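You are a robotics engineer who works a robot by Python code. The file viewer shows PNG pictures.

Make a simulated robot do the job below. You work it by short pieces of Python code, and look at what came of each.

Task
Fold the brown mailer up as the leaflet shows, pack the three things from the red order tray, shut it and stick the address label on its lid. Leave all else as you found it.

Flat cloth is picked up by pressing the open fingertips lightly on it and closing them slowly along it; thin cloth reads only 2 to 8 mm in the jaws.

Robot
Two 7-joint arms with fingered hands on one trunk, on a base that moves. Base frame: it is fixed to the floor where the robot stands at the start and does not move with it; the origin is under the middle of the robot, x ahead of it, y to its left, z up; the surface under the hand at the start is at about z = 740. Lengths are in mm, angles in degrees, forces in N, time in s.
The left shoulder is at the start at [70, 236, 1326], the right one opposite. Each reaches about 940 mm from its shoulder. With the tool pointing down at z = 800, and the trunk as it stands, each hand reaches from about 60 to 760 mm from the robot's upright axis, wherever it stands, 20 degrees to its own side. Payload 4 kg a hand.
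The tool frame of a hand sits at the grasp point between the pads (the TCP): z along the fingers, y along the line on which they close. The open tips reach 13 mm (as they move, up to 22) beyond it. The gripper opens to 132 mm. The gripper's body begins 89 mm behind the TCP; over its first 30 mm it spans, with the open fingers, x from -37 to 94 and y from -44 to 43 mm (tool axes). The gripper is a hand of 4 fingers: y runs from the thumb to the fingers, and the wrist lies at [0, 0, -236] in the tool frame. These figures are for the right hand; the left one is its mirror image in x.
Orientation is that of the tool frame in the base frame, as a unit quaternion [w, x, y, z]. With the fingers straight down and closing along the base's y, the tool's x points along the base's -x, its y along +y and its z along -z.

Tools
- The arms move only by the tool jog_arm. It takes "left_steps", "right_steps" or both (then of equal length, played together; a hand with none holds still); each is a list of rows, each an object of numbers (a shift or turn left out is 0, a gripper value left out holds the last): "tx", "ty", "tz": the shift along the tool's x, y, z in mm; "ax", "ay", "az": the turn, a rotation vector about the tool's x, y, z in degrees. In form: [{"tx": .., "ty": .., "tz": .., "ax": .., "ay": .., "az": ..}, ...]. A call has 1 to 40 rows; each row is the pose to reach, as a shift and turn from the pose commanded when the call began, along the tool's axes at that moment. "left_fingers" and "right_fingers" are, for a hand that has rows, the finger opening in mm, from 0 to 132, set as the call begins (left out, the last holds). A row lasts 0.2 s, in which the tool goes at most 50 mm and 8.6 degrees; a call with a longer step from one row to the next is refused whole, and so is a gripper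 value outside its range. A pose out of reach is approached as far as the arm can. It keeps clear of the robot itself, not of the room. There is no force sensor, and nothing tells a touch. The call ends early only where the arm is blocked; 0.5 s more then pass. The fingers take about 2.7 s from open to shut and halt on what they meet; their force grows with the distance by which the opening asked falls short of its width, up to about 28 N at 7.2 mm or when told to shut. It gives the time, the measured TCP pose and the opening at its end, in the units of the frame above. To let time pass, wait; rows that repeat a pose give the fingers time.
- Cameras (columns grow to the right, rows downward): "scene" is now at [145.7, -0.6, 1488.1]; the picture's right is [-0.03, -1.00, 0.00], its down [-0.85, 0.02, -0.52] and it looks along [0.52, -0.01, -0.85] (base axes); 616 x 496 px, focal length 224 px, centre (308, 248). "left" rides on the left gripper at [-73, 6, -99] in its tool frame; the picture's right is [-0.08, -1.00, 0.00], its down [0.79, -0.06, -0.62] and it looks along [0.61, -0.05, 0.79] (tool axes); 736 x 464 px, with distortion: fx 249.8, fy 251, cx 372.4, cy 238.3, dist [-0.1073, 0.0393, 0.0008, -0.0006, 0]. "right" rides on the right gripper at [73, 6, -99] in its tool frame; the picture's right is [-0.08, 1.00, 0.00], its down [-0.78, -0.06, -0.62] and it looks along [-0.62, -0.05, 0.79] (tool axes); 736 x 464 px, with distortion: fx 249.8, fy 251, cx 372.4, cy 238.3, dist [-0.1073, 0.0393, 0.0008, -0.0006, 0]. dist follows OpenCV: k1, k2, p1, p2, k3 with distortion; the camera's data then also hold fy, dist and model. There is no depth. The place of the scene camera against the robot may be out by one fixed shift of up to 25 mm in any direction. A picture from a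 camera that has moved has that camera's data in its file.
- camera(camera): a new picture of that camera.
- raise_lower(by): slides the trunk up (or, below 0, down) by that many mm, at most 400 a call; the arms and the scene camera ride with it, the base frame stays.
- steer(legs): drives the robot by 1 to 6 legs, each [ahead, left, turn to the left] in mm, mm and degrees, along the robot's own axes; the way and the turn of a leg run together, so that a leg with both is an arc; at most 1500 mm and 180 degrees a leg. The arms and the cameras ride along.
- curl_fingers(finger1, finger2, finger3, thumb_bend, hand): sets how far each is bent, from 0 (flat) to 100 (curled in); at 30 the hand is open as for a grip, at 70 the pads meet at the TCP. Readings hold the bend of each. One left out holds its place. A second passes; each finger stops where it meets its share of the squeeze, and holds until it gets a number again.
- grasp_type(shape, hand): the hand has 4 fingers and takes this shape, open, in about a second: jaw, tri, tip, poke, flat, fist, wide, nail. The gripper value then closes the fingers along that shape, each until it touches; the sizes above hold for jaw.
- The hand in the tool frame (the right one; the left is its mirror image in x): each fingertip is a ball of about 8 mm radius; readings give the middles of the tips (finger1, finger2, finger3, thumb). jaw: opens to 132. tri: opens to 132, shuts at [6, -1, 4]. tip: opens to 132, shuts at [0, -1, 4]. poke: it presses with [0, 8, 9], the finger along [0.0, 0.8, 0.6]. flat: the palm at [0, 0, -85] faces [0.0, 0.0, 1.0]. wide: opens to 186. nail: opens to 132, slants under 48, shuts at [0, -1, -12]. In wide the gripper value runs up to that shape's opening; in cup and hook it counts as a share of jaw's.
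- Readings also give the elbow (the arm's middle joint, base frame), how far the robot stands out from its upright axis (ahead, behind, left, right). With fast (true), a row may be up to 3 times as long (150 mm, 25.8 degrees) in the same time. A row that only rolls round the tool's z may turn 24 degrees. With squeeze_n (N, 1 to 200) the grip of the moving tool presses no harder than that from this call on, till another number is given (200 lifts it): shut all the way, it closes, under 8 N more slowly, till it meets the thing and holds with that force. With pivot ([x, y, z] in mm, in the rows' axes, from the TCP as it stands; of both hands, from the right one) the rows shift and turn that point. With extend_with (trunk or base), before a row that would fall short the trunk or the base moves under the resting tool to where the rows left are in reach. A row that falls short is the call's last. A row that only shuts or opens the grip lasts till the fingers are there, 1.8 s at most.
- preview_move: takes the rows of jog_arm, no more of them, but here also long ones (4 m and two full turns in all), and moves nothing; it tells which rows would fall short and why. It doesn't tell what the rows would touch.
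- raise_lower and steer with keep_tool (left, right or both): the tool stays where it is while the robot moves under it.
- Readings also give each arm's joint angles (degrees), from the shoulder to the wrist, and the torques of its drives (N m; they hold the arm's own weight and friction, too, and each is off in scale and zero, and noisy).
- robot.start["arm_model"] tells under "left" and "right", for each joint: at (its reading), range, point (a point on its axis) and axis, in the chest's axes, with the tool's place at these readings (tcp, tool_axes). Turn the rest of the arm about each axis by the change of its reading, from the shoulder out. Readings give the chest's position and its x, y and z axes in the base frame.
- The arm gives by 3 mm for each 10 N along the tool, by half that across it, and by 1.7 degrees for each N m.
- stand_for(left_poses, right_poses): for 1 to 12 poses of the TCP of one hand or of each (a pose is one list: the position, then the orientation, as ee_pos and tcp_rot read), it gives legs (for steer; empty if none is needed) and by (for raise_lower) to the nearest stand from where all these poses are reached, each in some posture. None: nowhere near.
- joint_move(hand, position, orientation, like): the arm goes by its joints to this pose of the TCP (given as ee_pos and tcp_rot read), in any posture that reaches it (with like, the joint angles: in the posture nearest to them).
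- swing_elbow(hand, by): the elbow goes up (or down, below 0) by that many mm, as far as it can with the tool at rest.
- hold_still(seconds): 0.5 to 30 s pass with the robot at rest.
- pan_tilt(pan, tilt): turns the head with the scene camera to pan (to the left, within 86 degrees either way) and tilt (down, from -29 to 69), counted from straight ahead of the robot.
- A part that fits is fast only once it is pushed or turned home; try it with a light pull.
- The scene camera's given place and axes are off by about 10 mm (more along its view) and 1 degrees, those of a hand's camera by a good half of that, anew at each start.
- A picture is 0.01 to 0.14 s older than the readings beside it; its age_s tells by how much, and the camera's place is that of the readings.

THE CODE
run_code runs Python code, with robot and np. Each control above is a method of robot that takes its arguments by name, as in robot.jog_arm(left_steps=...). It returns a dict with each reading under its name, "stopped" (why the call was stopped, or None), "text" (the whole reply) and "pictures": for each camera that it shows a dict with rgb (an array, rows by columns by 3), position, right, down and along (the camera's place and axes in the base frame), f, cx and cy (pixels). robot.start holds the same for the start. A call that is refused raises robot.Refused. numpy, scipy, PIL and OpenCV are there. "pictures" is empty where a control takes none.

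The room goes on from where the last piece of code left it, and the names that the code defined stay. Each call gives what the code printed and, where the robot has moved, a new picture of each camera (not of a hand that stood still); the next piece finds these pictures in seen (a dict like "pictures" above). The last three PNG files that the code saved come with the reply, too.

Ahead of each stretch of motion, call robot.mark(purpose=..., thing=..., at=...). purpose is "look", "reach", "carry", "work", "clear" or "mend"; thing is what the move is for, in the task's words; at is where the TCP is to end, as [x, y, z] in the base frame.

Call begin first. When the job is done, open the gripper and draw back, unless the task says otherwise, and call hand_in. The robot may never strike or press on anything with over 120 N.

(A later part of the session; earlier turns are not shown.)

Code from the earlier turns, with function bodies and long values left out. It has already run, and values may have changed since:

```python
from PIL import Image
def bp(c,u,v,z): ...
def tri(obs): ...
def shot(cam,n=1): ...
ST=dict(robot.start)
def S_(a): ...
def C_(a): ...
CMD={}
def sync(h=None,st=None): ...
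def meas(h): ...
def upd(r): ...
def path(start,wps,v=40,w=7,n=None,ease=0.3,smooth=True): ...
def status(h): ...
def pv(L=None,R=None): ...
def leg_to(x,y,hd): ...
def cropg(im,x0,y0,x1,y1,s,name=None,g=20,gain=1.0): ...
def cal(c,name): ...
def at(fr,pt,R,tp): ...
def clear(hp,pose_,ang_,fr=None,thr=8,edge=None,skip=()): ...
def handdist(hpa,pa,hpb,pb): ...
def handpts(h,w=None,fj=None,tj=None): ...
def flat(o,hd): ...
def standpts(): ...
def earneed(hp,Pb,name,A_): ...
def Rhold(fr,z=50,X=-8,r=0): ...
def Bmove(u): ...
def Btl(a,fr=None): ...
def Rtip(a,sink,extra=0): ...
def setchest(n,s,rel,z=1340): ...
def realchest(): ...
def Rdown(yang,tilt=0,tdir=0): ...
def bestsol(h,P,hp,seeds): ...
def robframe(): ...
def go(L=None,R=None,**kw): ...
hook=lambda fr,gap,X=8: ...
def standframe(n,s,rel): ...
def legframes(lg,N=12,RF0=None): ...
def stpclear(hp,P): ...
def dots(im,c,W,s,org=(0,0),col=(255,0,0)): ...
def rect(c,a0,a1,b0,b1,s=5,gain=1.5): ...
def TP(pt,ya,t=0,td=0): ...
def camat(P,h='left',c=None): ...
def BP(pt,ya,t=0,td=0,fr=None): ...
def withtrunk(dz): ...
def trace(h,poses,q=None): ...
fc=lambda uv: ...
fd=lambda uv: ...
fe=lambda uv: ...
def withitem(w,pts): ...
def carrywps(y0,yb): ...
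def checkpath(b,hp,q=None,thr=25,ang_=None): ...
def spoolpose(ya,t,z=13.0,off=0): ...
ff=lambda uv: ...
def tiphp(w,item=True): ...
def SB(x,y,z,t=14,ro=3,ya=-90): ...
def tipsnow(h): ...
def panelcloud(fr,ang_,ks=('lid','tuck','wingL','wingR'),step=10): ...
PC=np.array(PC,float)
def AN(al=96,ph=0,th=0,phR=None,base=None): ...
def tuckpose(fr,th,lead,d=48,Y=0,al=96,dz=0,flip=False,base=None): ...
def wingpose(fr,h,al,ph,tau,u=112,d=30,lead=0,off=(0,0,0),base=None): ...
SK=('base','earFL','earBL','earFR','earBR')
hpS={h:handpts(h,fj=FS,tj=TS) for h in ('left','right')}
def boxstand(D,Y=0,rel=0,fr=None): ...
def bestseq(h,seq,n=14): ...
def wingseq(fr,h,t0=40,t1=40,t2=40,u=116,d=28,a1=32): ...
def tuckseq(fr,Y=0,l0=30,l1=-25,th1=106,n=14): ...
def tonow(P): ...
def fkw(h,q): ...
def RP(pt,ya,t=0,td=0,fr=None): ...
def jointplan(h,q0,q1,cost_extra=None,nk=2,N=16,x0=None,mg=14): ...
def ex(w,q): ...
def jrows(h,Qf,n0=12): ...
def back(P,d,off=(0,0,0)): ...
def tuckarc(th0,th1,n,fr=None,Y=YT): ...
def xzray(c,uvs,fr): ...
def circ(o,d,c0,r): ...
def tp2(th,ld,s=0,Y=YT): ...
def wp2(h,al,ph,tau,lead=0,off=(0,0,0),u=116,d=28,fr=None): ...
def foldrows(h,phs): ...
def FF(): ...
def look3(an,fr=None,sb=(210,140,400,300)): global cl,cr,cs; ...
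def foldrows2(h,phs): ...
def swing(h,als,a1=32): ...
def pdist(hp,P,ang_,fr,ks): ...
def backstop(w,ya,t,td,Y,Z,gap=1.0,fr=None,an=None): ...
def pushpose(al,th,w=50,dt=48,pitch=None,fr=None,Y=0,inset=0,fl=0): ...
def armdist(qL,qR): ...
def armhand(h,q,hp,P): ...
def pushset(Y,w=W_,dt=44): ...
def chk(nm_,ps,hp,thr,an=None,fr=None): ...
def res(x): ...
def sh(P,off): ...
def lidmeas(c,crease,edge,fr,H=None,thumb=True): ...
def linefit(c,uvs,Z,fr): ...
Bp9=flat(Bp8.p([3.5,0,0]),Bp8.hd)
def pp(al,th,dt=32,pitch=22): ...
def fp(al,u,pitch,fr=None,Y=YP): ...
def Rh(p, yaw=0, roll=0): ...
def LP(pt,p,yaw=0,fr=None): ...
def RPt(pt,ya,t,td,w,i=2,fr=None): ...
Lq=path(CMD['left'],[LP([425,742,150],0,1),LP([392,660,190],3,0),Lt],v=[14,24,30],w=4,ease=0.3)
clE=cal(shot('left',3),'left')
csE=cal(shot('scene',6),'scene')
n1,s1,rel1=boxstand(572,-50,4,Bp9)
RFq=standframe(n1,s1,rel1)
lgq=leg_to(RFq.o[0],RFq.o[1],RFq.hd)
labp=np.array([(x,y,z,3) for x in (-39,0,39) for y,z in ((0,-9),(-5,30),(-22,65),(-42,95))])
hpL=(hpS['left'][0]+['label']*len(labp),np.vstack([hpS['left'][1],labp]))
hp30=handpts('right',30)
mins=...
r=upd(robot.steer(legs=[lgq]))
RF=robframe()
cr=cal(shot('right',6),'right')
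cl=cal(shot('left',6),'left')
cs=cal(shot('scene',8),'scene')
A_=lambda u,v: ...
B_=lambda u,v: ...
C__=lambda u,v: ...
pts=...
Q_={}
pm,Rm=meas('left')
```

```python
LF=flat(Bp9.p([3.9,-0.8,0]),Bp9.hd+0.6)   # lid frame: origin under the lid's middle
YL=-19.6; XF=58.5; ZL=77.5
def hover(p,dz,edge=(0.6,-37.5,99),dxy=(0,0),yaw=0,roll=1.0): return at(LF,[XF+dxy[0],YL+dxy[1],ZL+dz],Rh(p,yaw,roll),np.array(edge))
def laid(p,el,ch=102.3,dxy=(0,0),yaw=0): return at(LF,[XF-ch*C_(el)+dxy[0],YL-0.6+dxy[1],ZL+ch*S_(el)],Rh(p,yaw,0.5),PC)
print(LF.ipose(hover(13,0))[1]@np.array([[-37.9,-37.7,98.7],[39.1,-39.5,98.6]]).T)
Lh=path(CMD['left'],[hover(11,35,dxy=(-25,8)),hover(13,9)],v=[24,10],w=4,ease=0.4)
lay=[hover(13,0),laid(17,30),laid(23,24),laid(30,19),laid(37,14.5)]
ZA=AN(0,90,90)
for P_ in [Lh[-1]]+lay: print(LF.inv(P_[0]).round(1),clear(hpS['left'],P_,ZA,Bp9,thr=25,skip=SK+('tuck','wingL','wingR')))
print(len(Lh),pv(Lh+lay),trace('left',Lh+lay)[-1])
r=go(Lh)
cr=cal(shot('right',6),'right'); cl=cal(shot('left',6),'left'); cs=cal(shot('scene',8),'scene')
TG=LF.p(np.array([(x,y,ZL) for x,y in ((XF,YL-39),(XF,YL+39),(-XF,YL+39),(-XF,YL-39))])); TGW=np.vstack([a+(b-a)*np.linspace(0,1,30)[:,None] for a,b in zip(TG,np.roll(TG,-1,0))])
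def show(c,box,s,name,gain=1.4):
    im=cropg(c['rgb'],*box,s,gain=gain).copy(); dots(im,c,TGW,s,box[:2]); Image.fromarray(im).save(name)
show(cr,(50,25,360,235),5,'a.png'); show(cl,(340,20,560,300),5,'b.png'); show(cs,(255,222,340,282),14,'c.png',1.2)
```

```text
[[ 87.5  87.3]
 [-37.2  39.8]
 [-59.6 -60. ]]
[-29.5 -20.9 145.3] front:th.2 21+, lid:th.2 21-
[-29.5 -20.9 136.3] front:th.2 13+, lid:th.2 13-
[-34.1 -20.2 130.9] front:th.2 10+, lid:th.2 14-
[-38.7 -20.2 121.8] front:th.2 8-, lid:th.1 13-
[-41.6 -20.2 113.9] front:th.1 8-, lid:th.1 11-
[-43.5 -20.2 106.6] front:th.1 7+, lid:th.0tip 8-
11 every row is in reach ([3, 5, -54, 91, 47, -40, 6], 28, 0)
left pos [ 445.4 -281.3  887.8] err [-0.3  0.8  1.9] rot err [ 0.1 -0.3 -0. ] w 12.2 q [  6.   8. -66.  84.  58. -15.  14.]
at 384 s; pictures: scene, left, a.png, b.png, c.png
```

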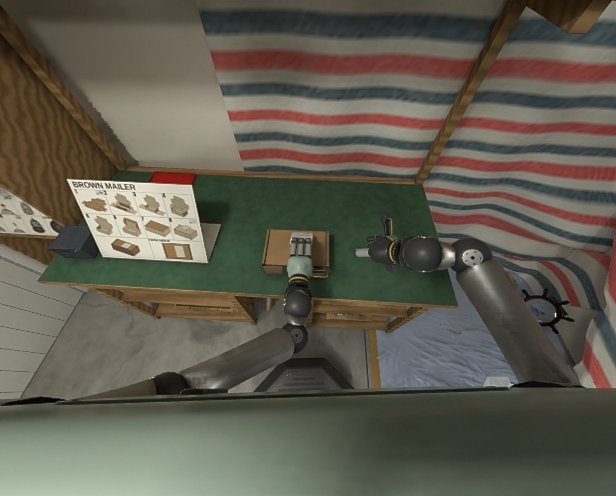

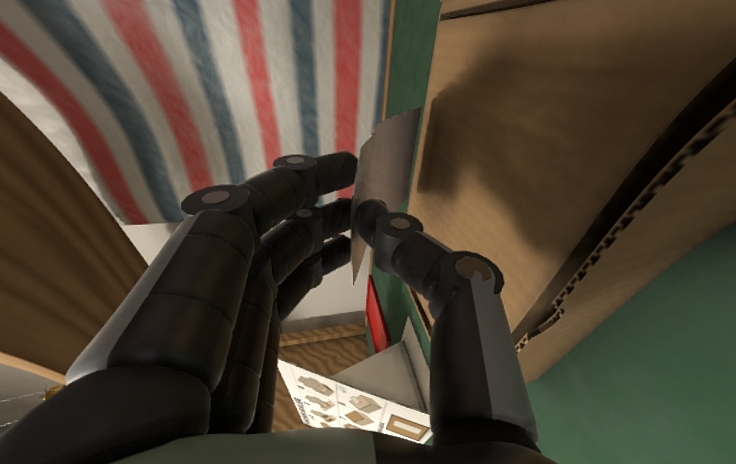

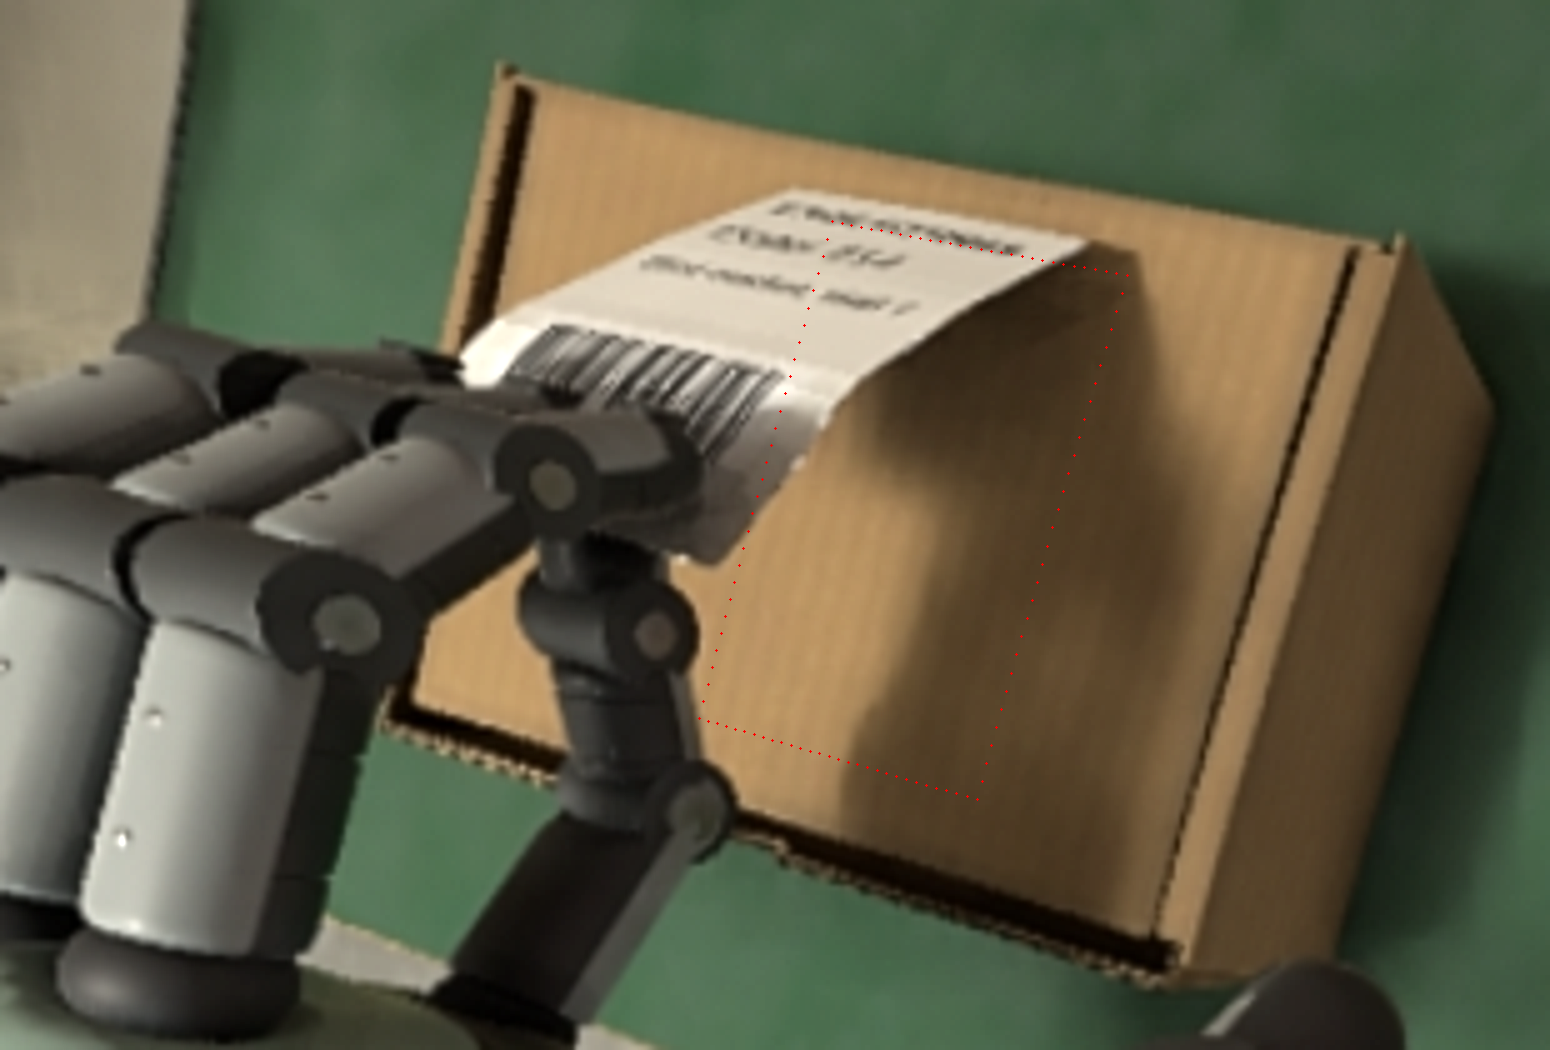

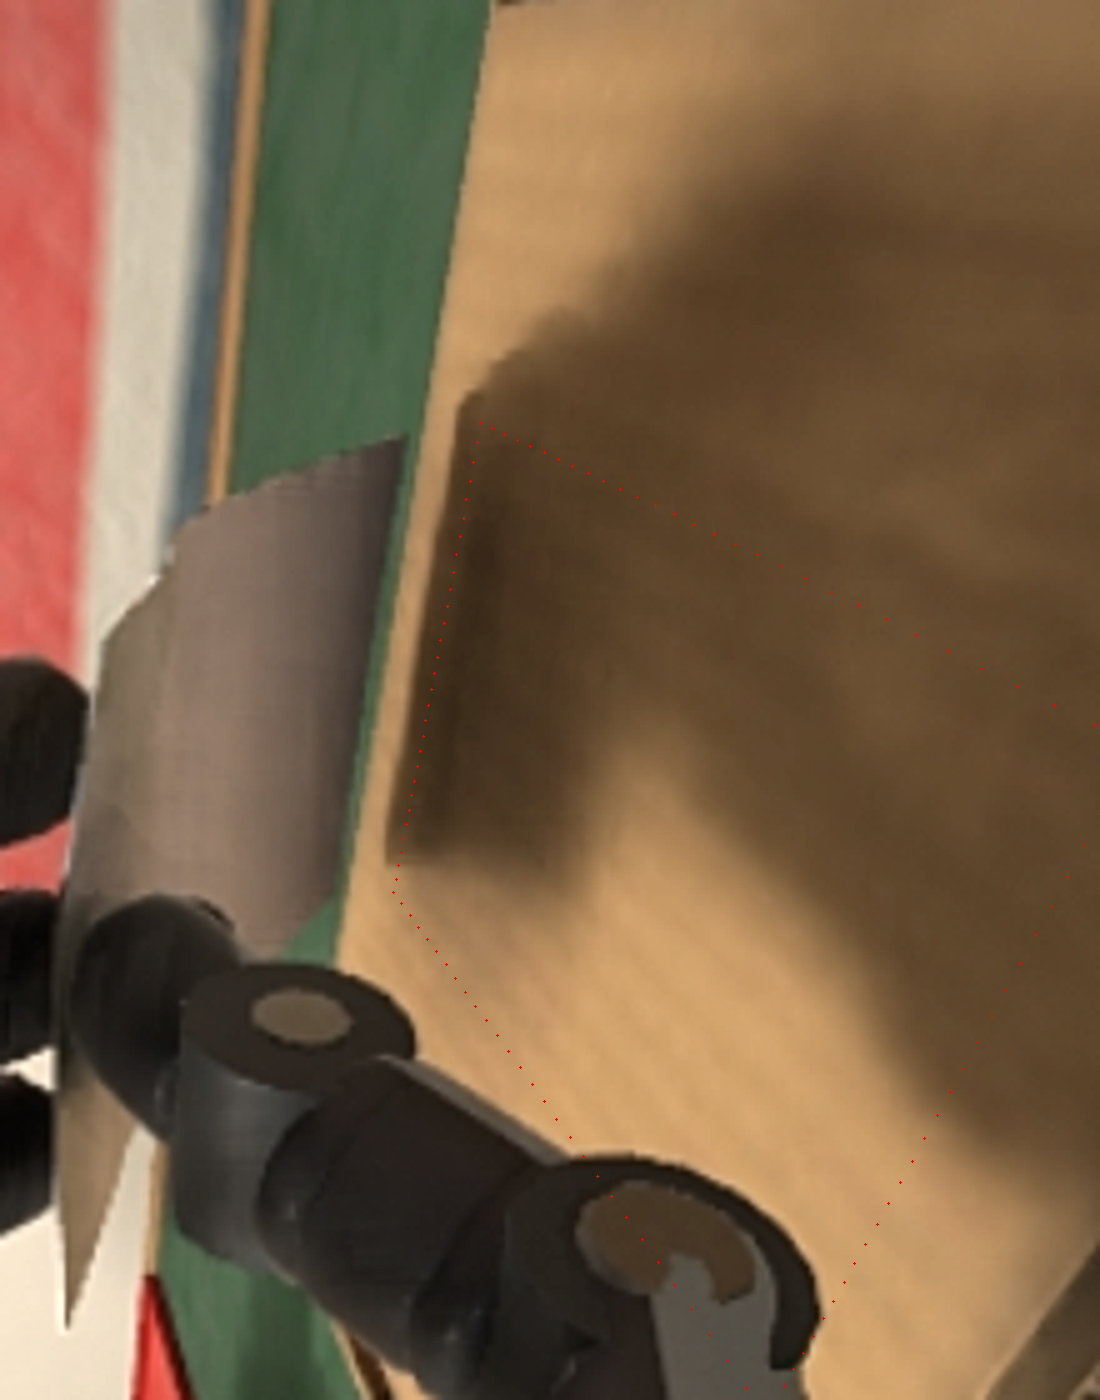

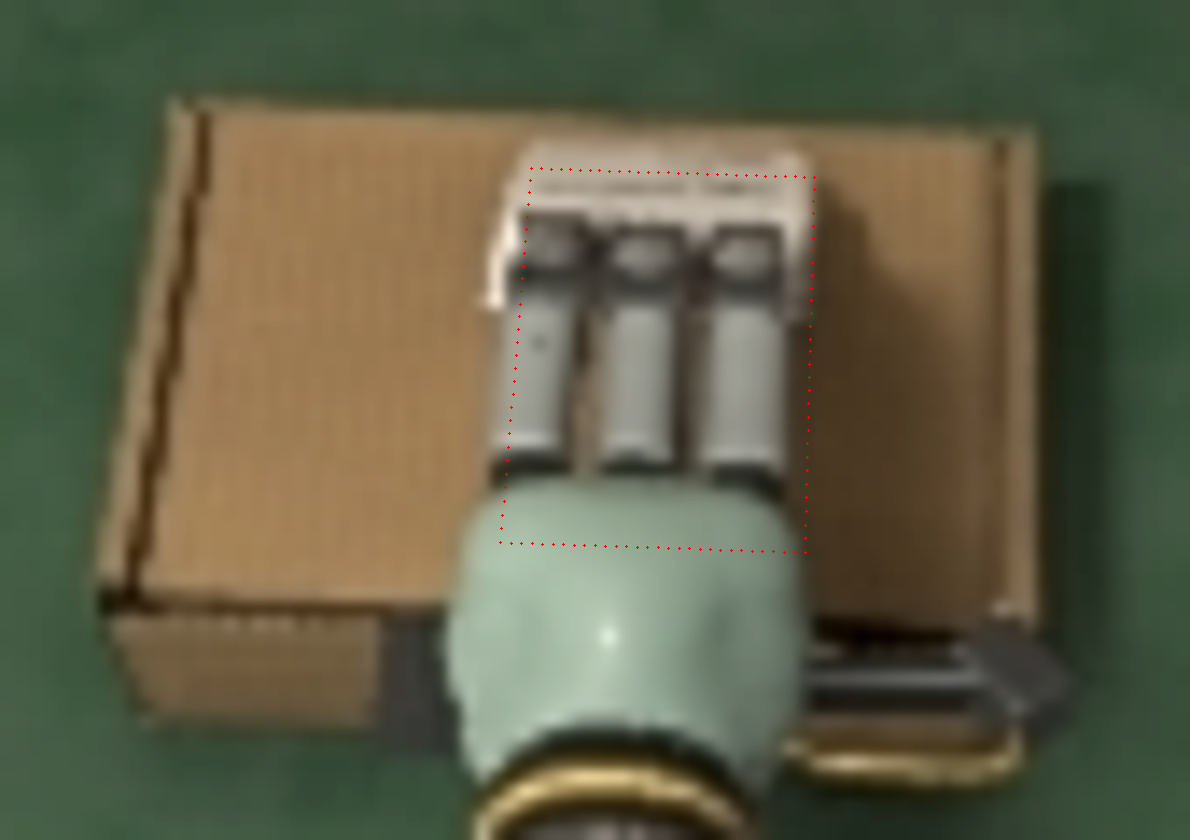

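```python
print([a for a in dir(LF) if not a.startswith('__')])
cl=cal(shot('left',3),'left'); cr=cal(shot('right',3),'right'); cs=cal(shot('scene',4),'scene')
show(cr,(50,25,360,235),5,'a.png'); show(cl,(340,20,560,300),5,'b.png'); show(cs,(255,222,340,282),14,'c.png')
```

```text
['R', 'hd', 'inv', 'ipose', 'moved', 'o', 'p', 'pose']
at 384 s; pictures: a.png, b.png, c.png
```

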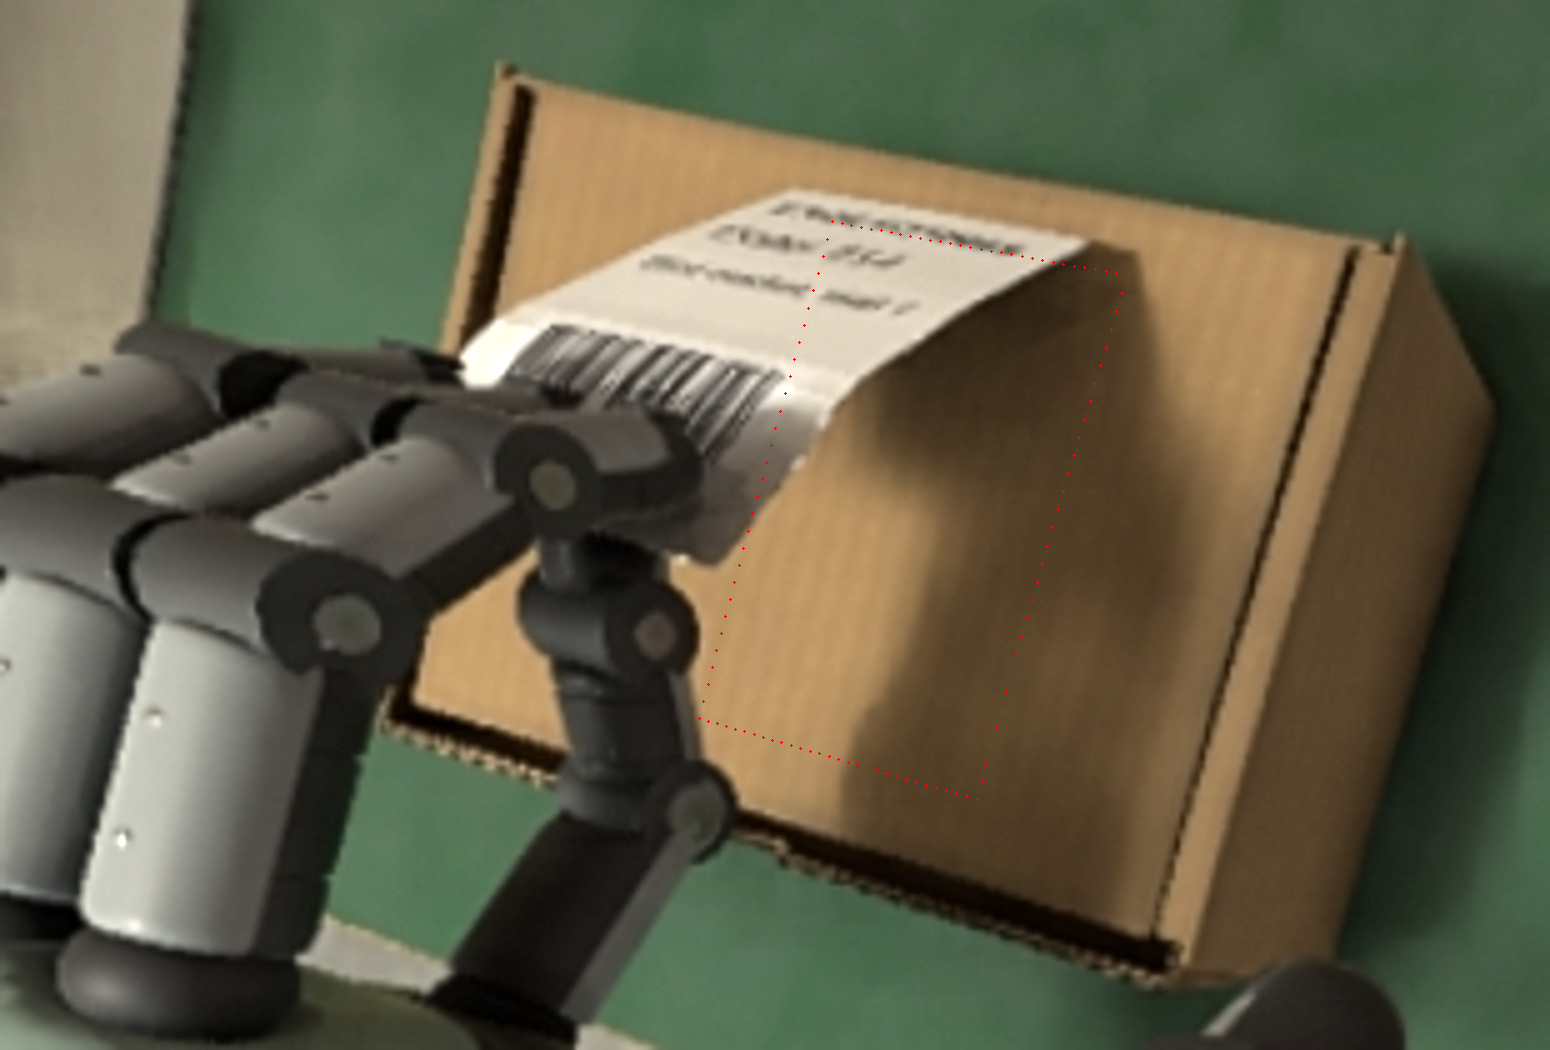

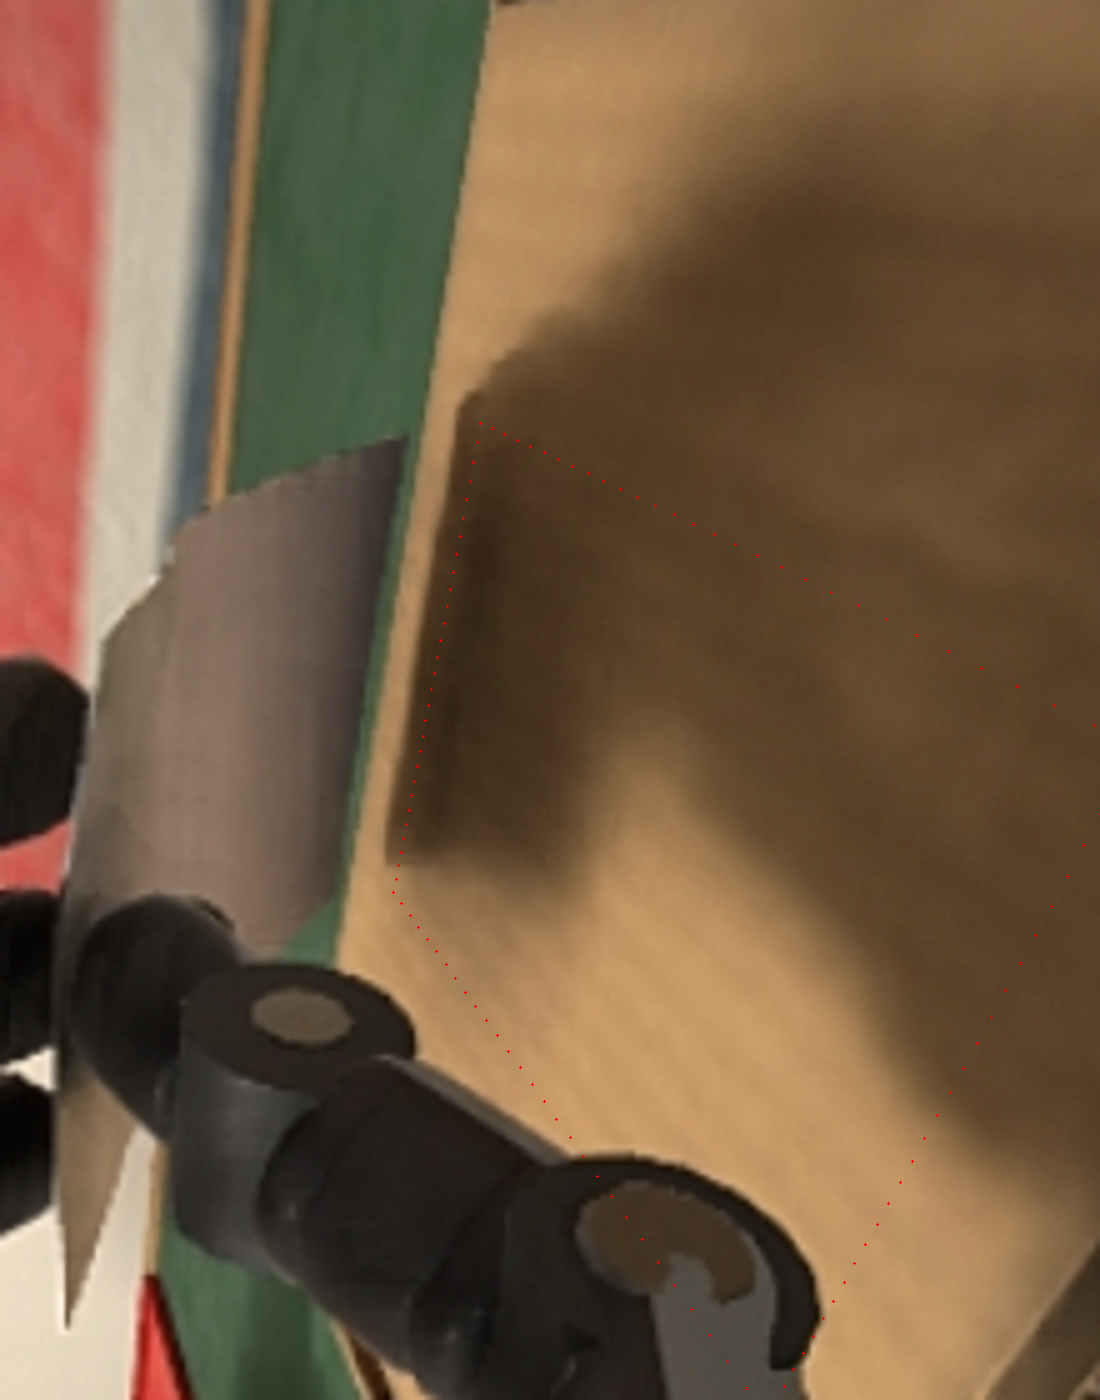

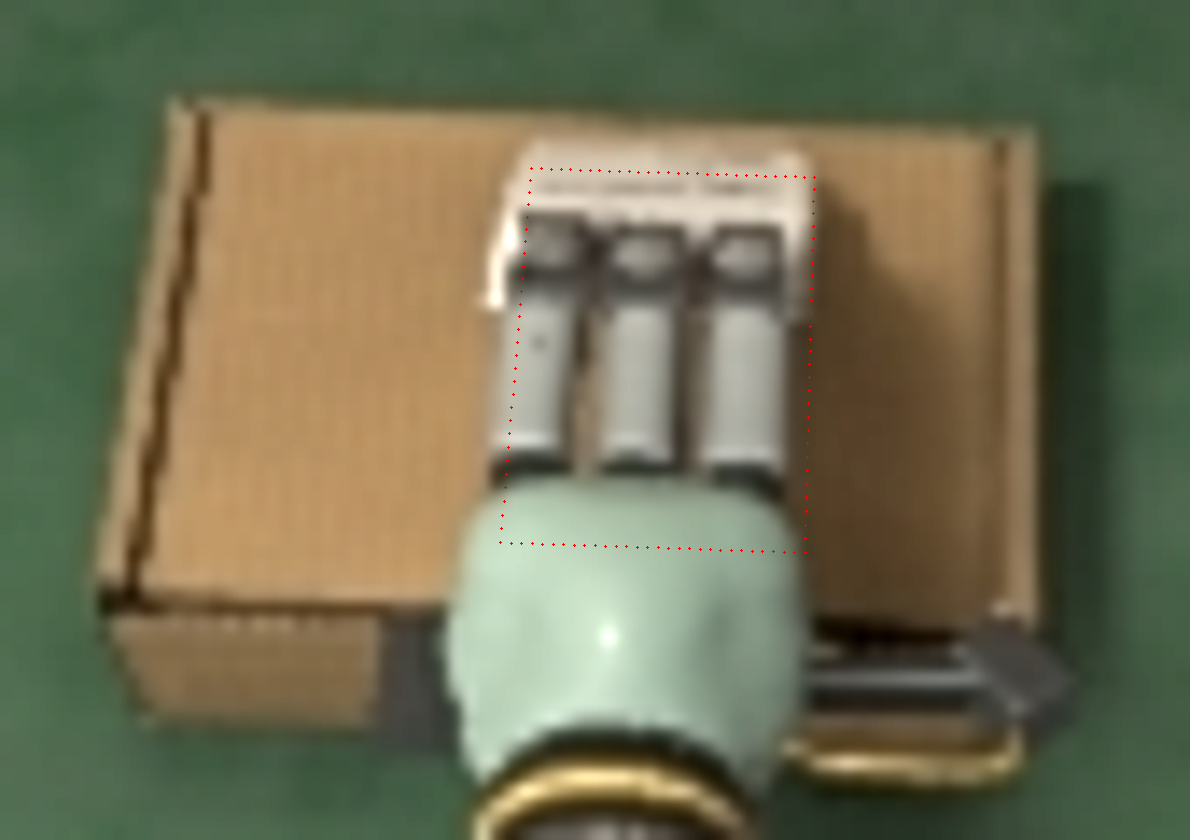

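```python
def uv(X,Y,s,o): return (o[0]+X/s,o[1]+Y/s)
Lc=tri([(cr,*uv(795,188,5,(50,25))),(cl,*uv(335,899,5,(340,20))),(cs,*uv(530,143,14,(255,222)))])
Rc=tri([(cr,*uv(1090,241,5,(50,25))),(cl,*uv(405,434,5,(340,20))),(cs,*uv(805,155,14,(255,222)))])
print(LF.inv(Lc[0]),Lc[1]); print(LF.inv(Rc[0]),Rc[1])
Lc=tri([(cr,*uv(795,188,5,(50,25))),(cl,*uv(335,899,5,(340,20)))])
Rc=tri([(cr,*uv(1090,241,5,(50,25))),(cl,*uv(405,434,5,(340,20)))])
print(LF.inv(Lc[0]),Lc[1]); print(LF.inv(Rc[0]),Rc[1])
# lid corners in cr
for p in [(537,97),(1345,250),(412,708),(1150,935)]:
    print(LF.inv(bp(cr,*uv(*p,5,(50,25)),818.1)))
print(LF.inv(TGW[[0,29,59,89]]))
status('left'); print(PC)
```

```text
[58.9 19.6 88.5] [array([-0.3, -0.1]), array([ 0.1, -0.7]), array([-0.1,  0.1])]
[ 58.6 -56.2  88.7] [array([-0.1,  0.2]), array([0.3, 0.6]), array([ 0.1, -0.1])]
[59.1 20.2 88.1] [array([-0.4, -0.1]), array([ 0.3, -0.3])]
[ 58.6 -56.6  89. ] [array([0. , 0.1]), array([-0.,  0.])]
[ 72.6 107.6  77.5]
[  72.1 -106.1   77.5]
[-76.  104.1  77.5]
[ -75.3 -107.2   77.5]
[[ 58.5 -58.6  77.5]
 [ 58.5  19.4  77.5]
 [-58.5  19.4  77.5]
 [-58.5 -58.6  77.5]]
left pos [ 445.4 -281.3  887.8] err [-0.3  0.8  1.9] rot err [ 0.1 -0.3 -0. ] w 12.2 q [  6.   8. -66.  84.  58. -15.  14.]
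[ 0.  -1.   4.5]
at 384 s; pictures: none, as the robot has not moved
```

```python
d=(0,-1.6)
lay=[hover(13,-1,dxy=d), laid(17,30,dxy=d), laid(23,24,dxy=d), laid(30,19,dxy=d), laid(37,14.5,dxy=d)]
for p in lay: print(LF.inv(p[0]), LF.inv(p[0]+p[1]@PC))
P=path(CMD['left'],lay,v=8,w=4,ease=0.4)
print(len(P),pv(P,None))
robot.mark(purpose='carry',thing='address label',at=[float(x) for x in P[-1][0]])
r=go(P,None); status('left')
cl=cal(shot('left',3),'left'); cr=cal(shot('right',3),'right'); cs=cal(shot('scene',4),'scene')
show(cr,(50,25,360,235),5,'a.png'); show(cl,(340,20,640,380),4,'b.png'); show(cs,(255,222,340,282),14,'c.png')
```

```text
[-29.5 -22.5 135.3] [-25.4 -22.4 133.3]
[-34.1 -21.8 130.9] [-30.1 -21.8 128.6]
[-38.7 -21.8 121.8] [-35.  -21.8 119.1]
[-41.6 -21.8 113.9] [-38.2 -21.8 110.8]
[-43.5 -21.8 106.6] [-40.5 -21.8 103.1]
10 every row is in reach
left pos [ 432.7 -278.1  849.1] err [0.7 1.  1.9] rot err [0.1 0.1 0. ] w 12.2 q [  6.   8. -60.  92.  50. -43.   9.]
left pos [ 432.7 -278.1  849.1] err [0.7 1.  1.9] rot err [0.1 0.1 0. ] w 12.2 q [  6.   8. -60.  92.  50. -43.   9.]
at 387 s; pictures: scene, left, a.png, b.png, c.png
```

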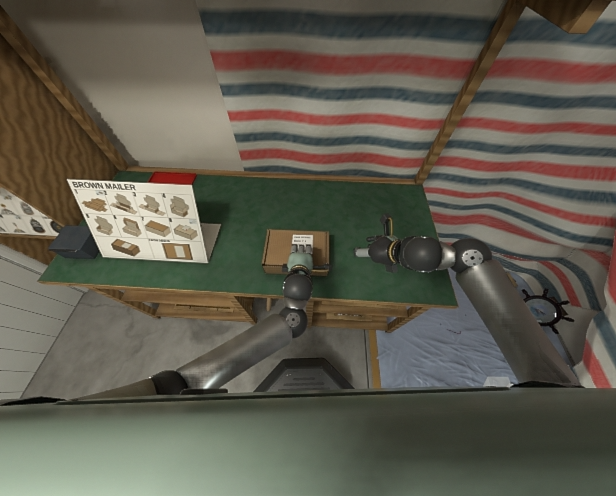

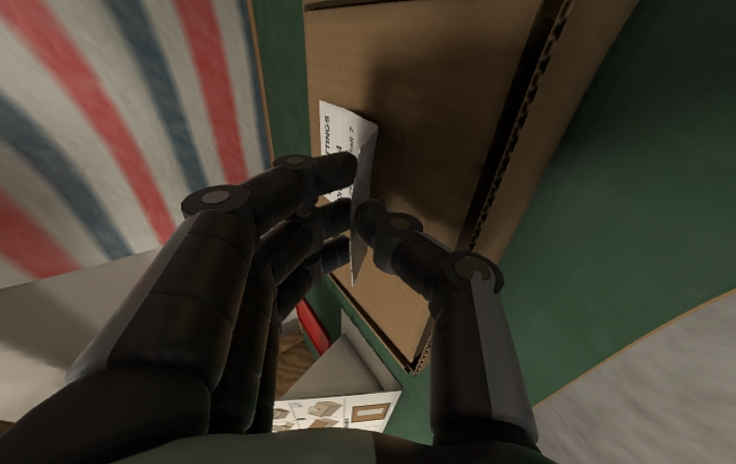

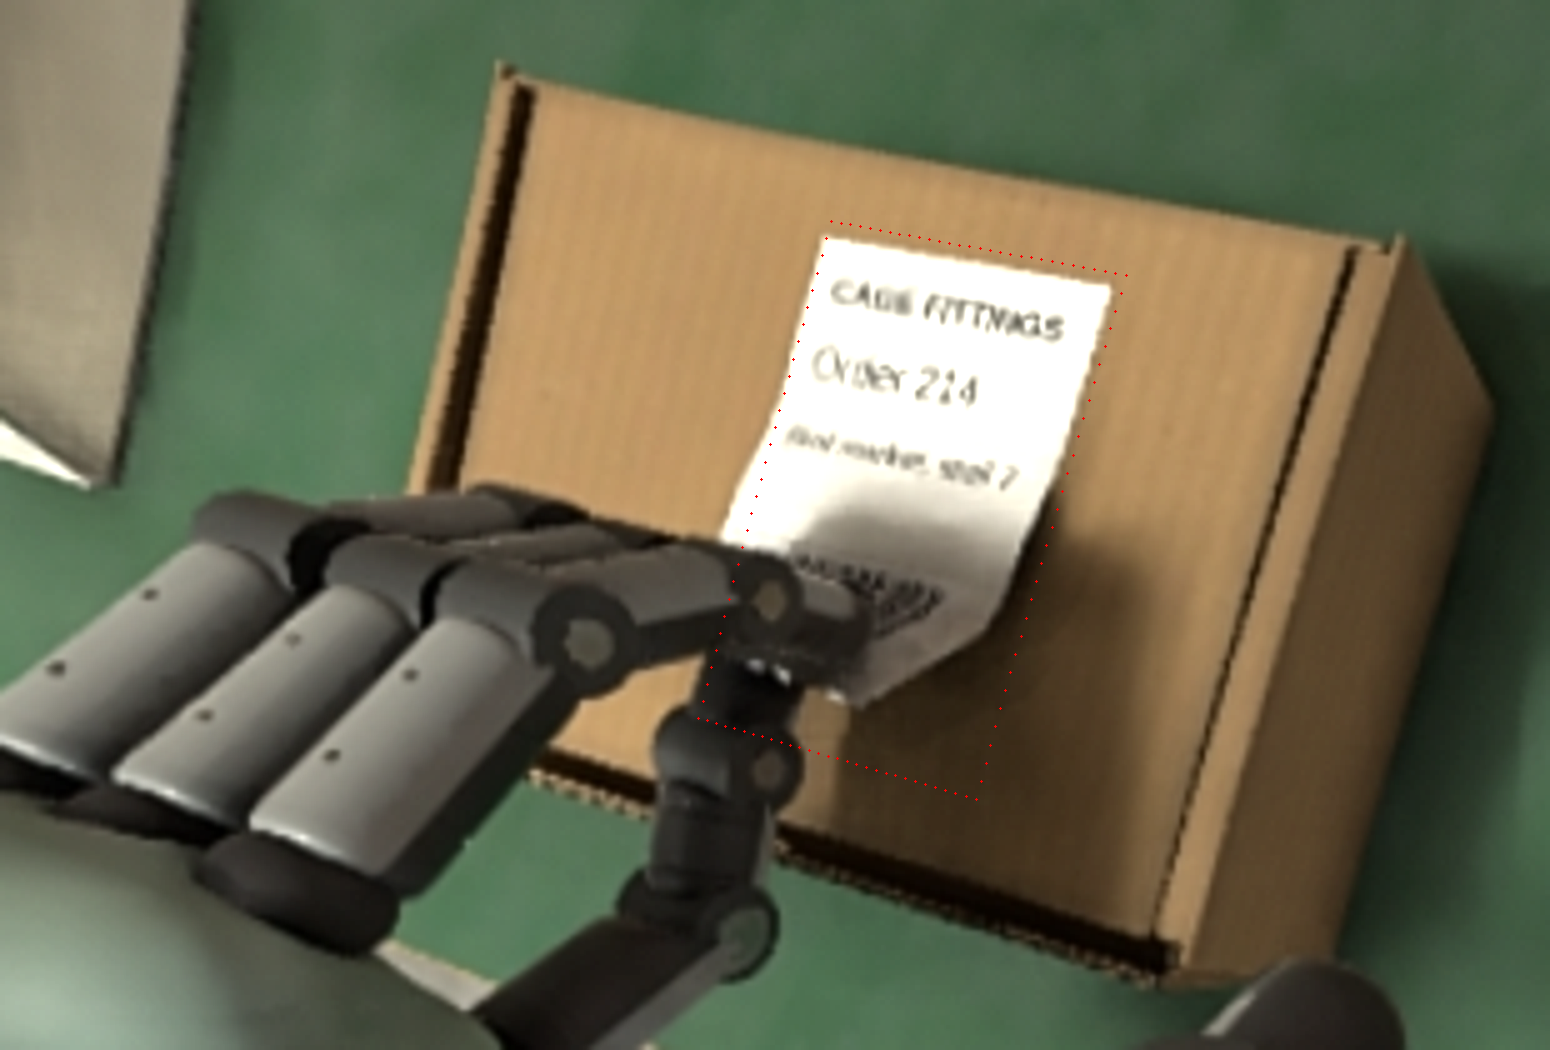

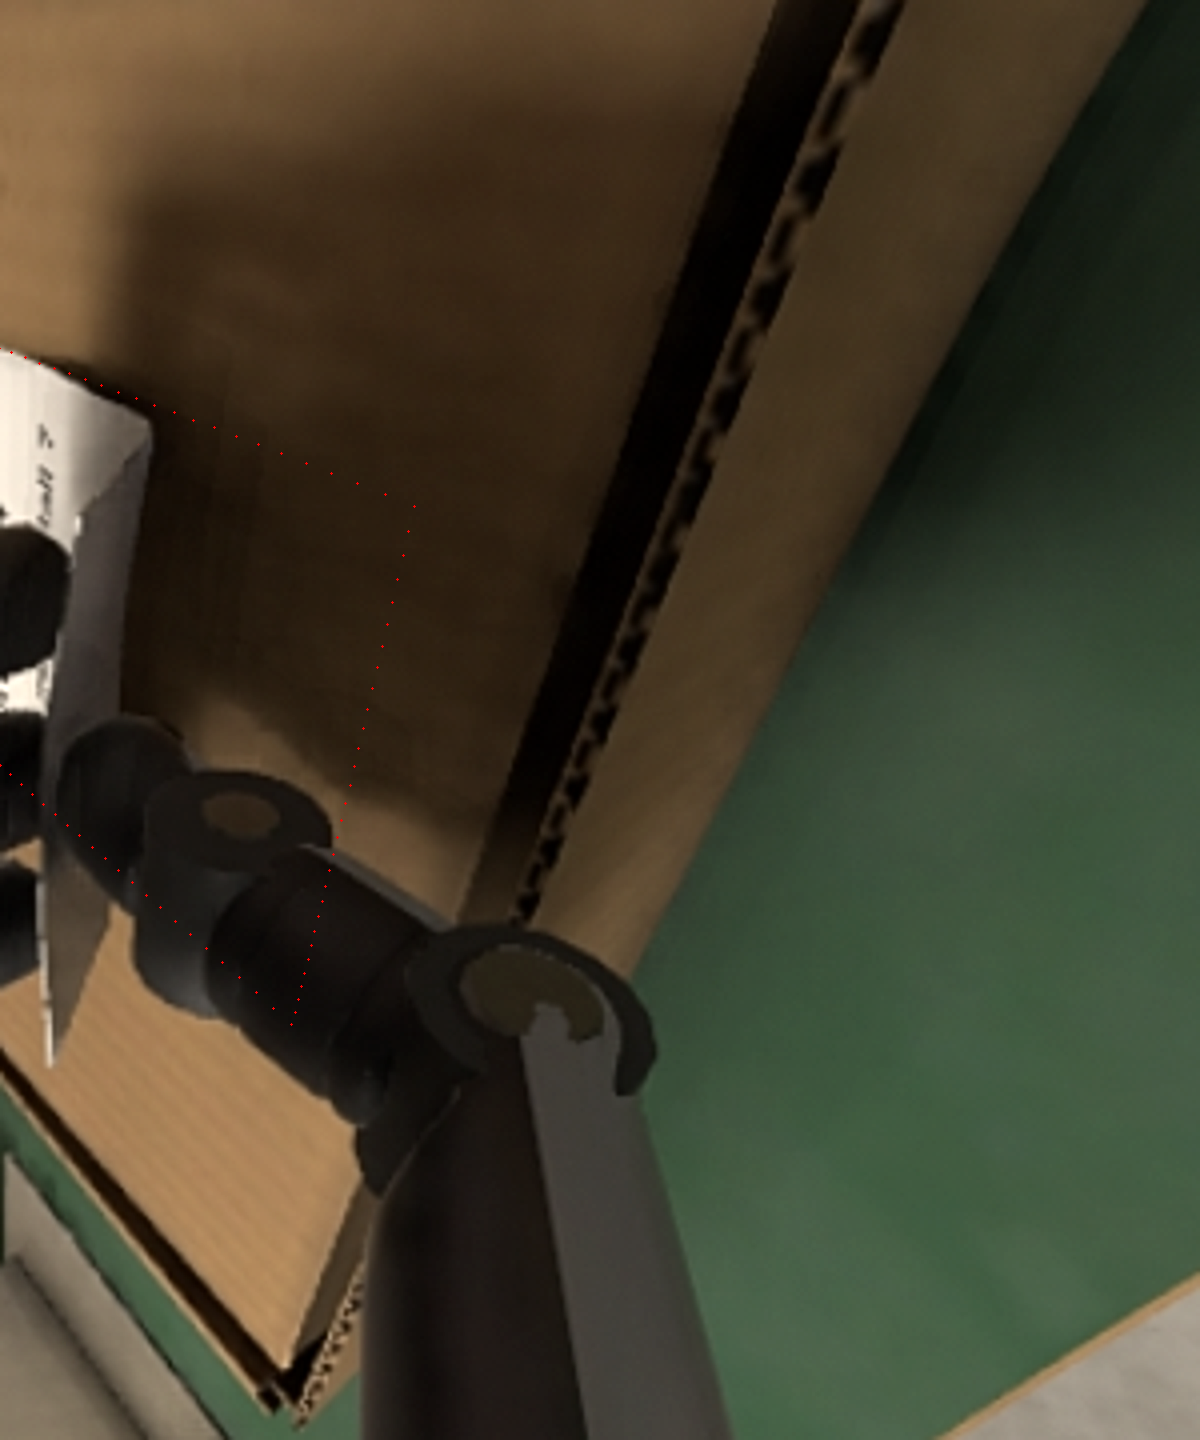

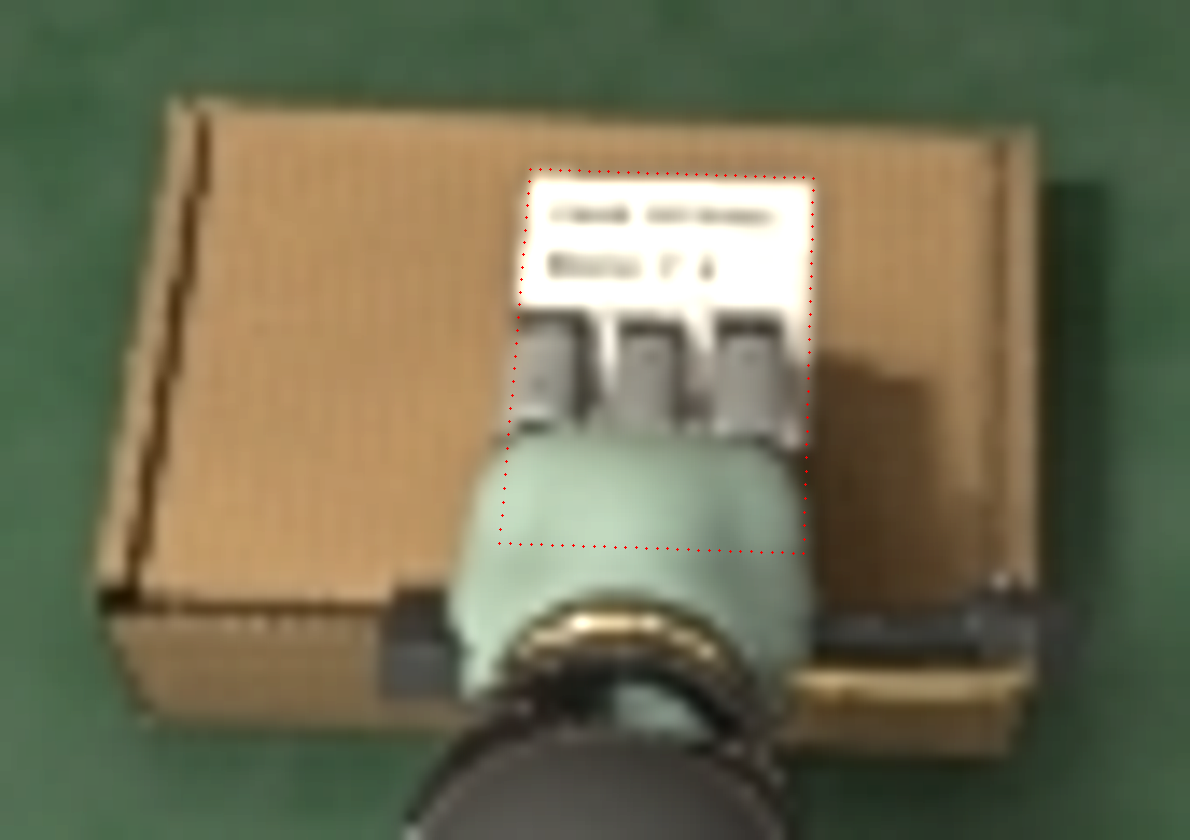

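```python
show(cr,(170,55,290,180),10,'a.png',gain=1.0)
for p in [(825,236),(1110,286)]:
    print(LF.inv(bp(cr,*uv(*p,5,(50,25)),818.1)))
print(LF.hd, RF.hd, Bp9.hd, LF.ipose(CMD['right']) if True else '')
print({k:v for k,v in ST.items() if 'right' in k and 'pict' not in k})
```

```text
[54.9 20.1 77.5]
[ 55.5 -55.4  77.5]
-16.364397619563984 -13.1 -16.96439761956399 (array([ -66.7, -219.5,  191.1]), array([[ 0.8,  0.4,  0.5],
       [ 0.2, -0.9,  0.3],
       [ 0.6, -0.1, -0.8]]))
{'right_ee_pos': [354.3, -462.2, 931.7], 'right_tcp_rot': [-0.062, 0.946, 0.021, 0.317], 'right_gripper_width': 30.3, 'right_shape': 'wide', 'right_bend': [61.0, 61.0, 61.0, 61.0], 'right_fingertips': [[23.2, 23.6, 5.1], [-0.4, 23.1, 5.6], [-23.3, 22.8, 5.0], [0.0, -24.3, 3.0]], 'right_joint angles': [-2.2, 35.2, -8.7, 121.0, -59.3, -49.2, 165.1], 'right_joint torques': [6.93, 7.35, 6.62, 6.7, 0.92, 0.27, 0.23], 'right_elbow': [-98.7, -594.3, 1082.9], "right joints allow a turn about the tool's z of": [30.0, -360.0], 'right hand out of reach, approached as far as the arm can': 'row 5 (row 5: joint 6 at its end (1 is at the shoulder); short by 10.0 mm and 1.0 degrees)'}
at 387 s; pictures: a.png
```

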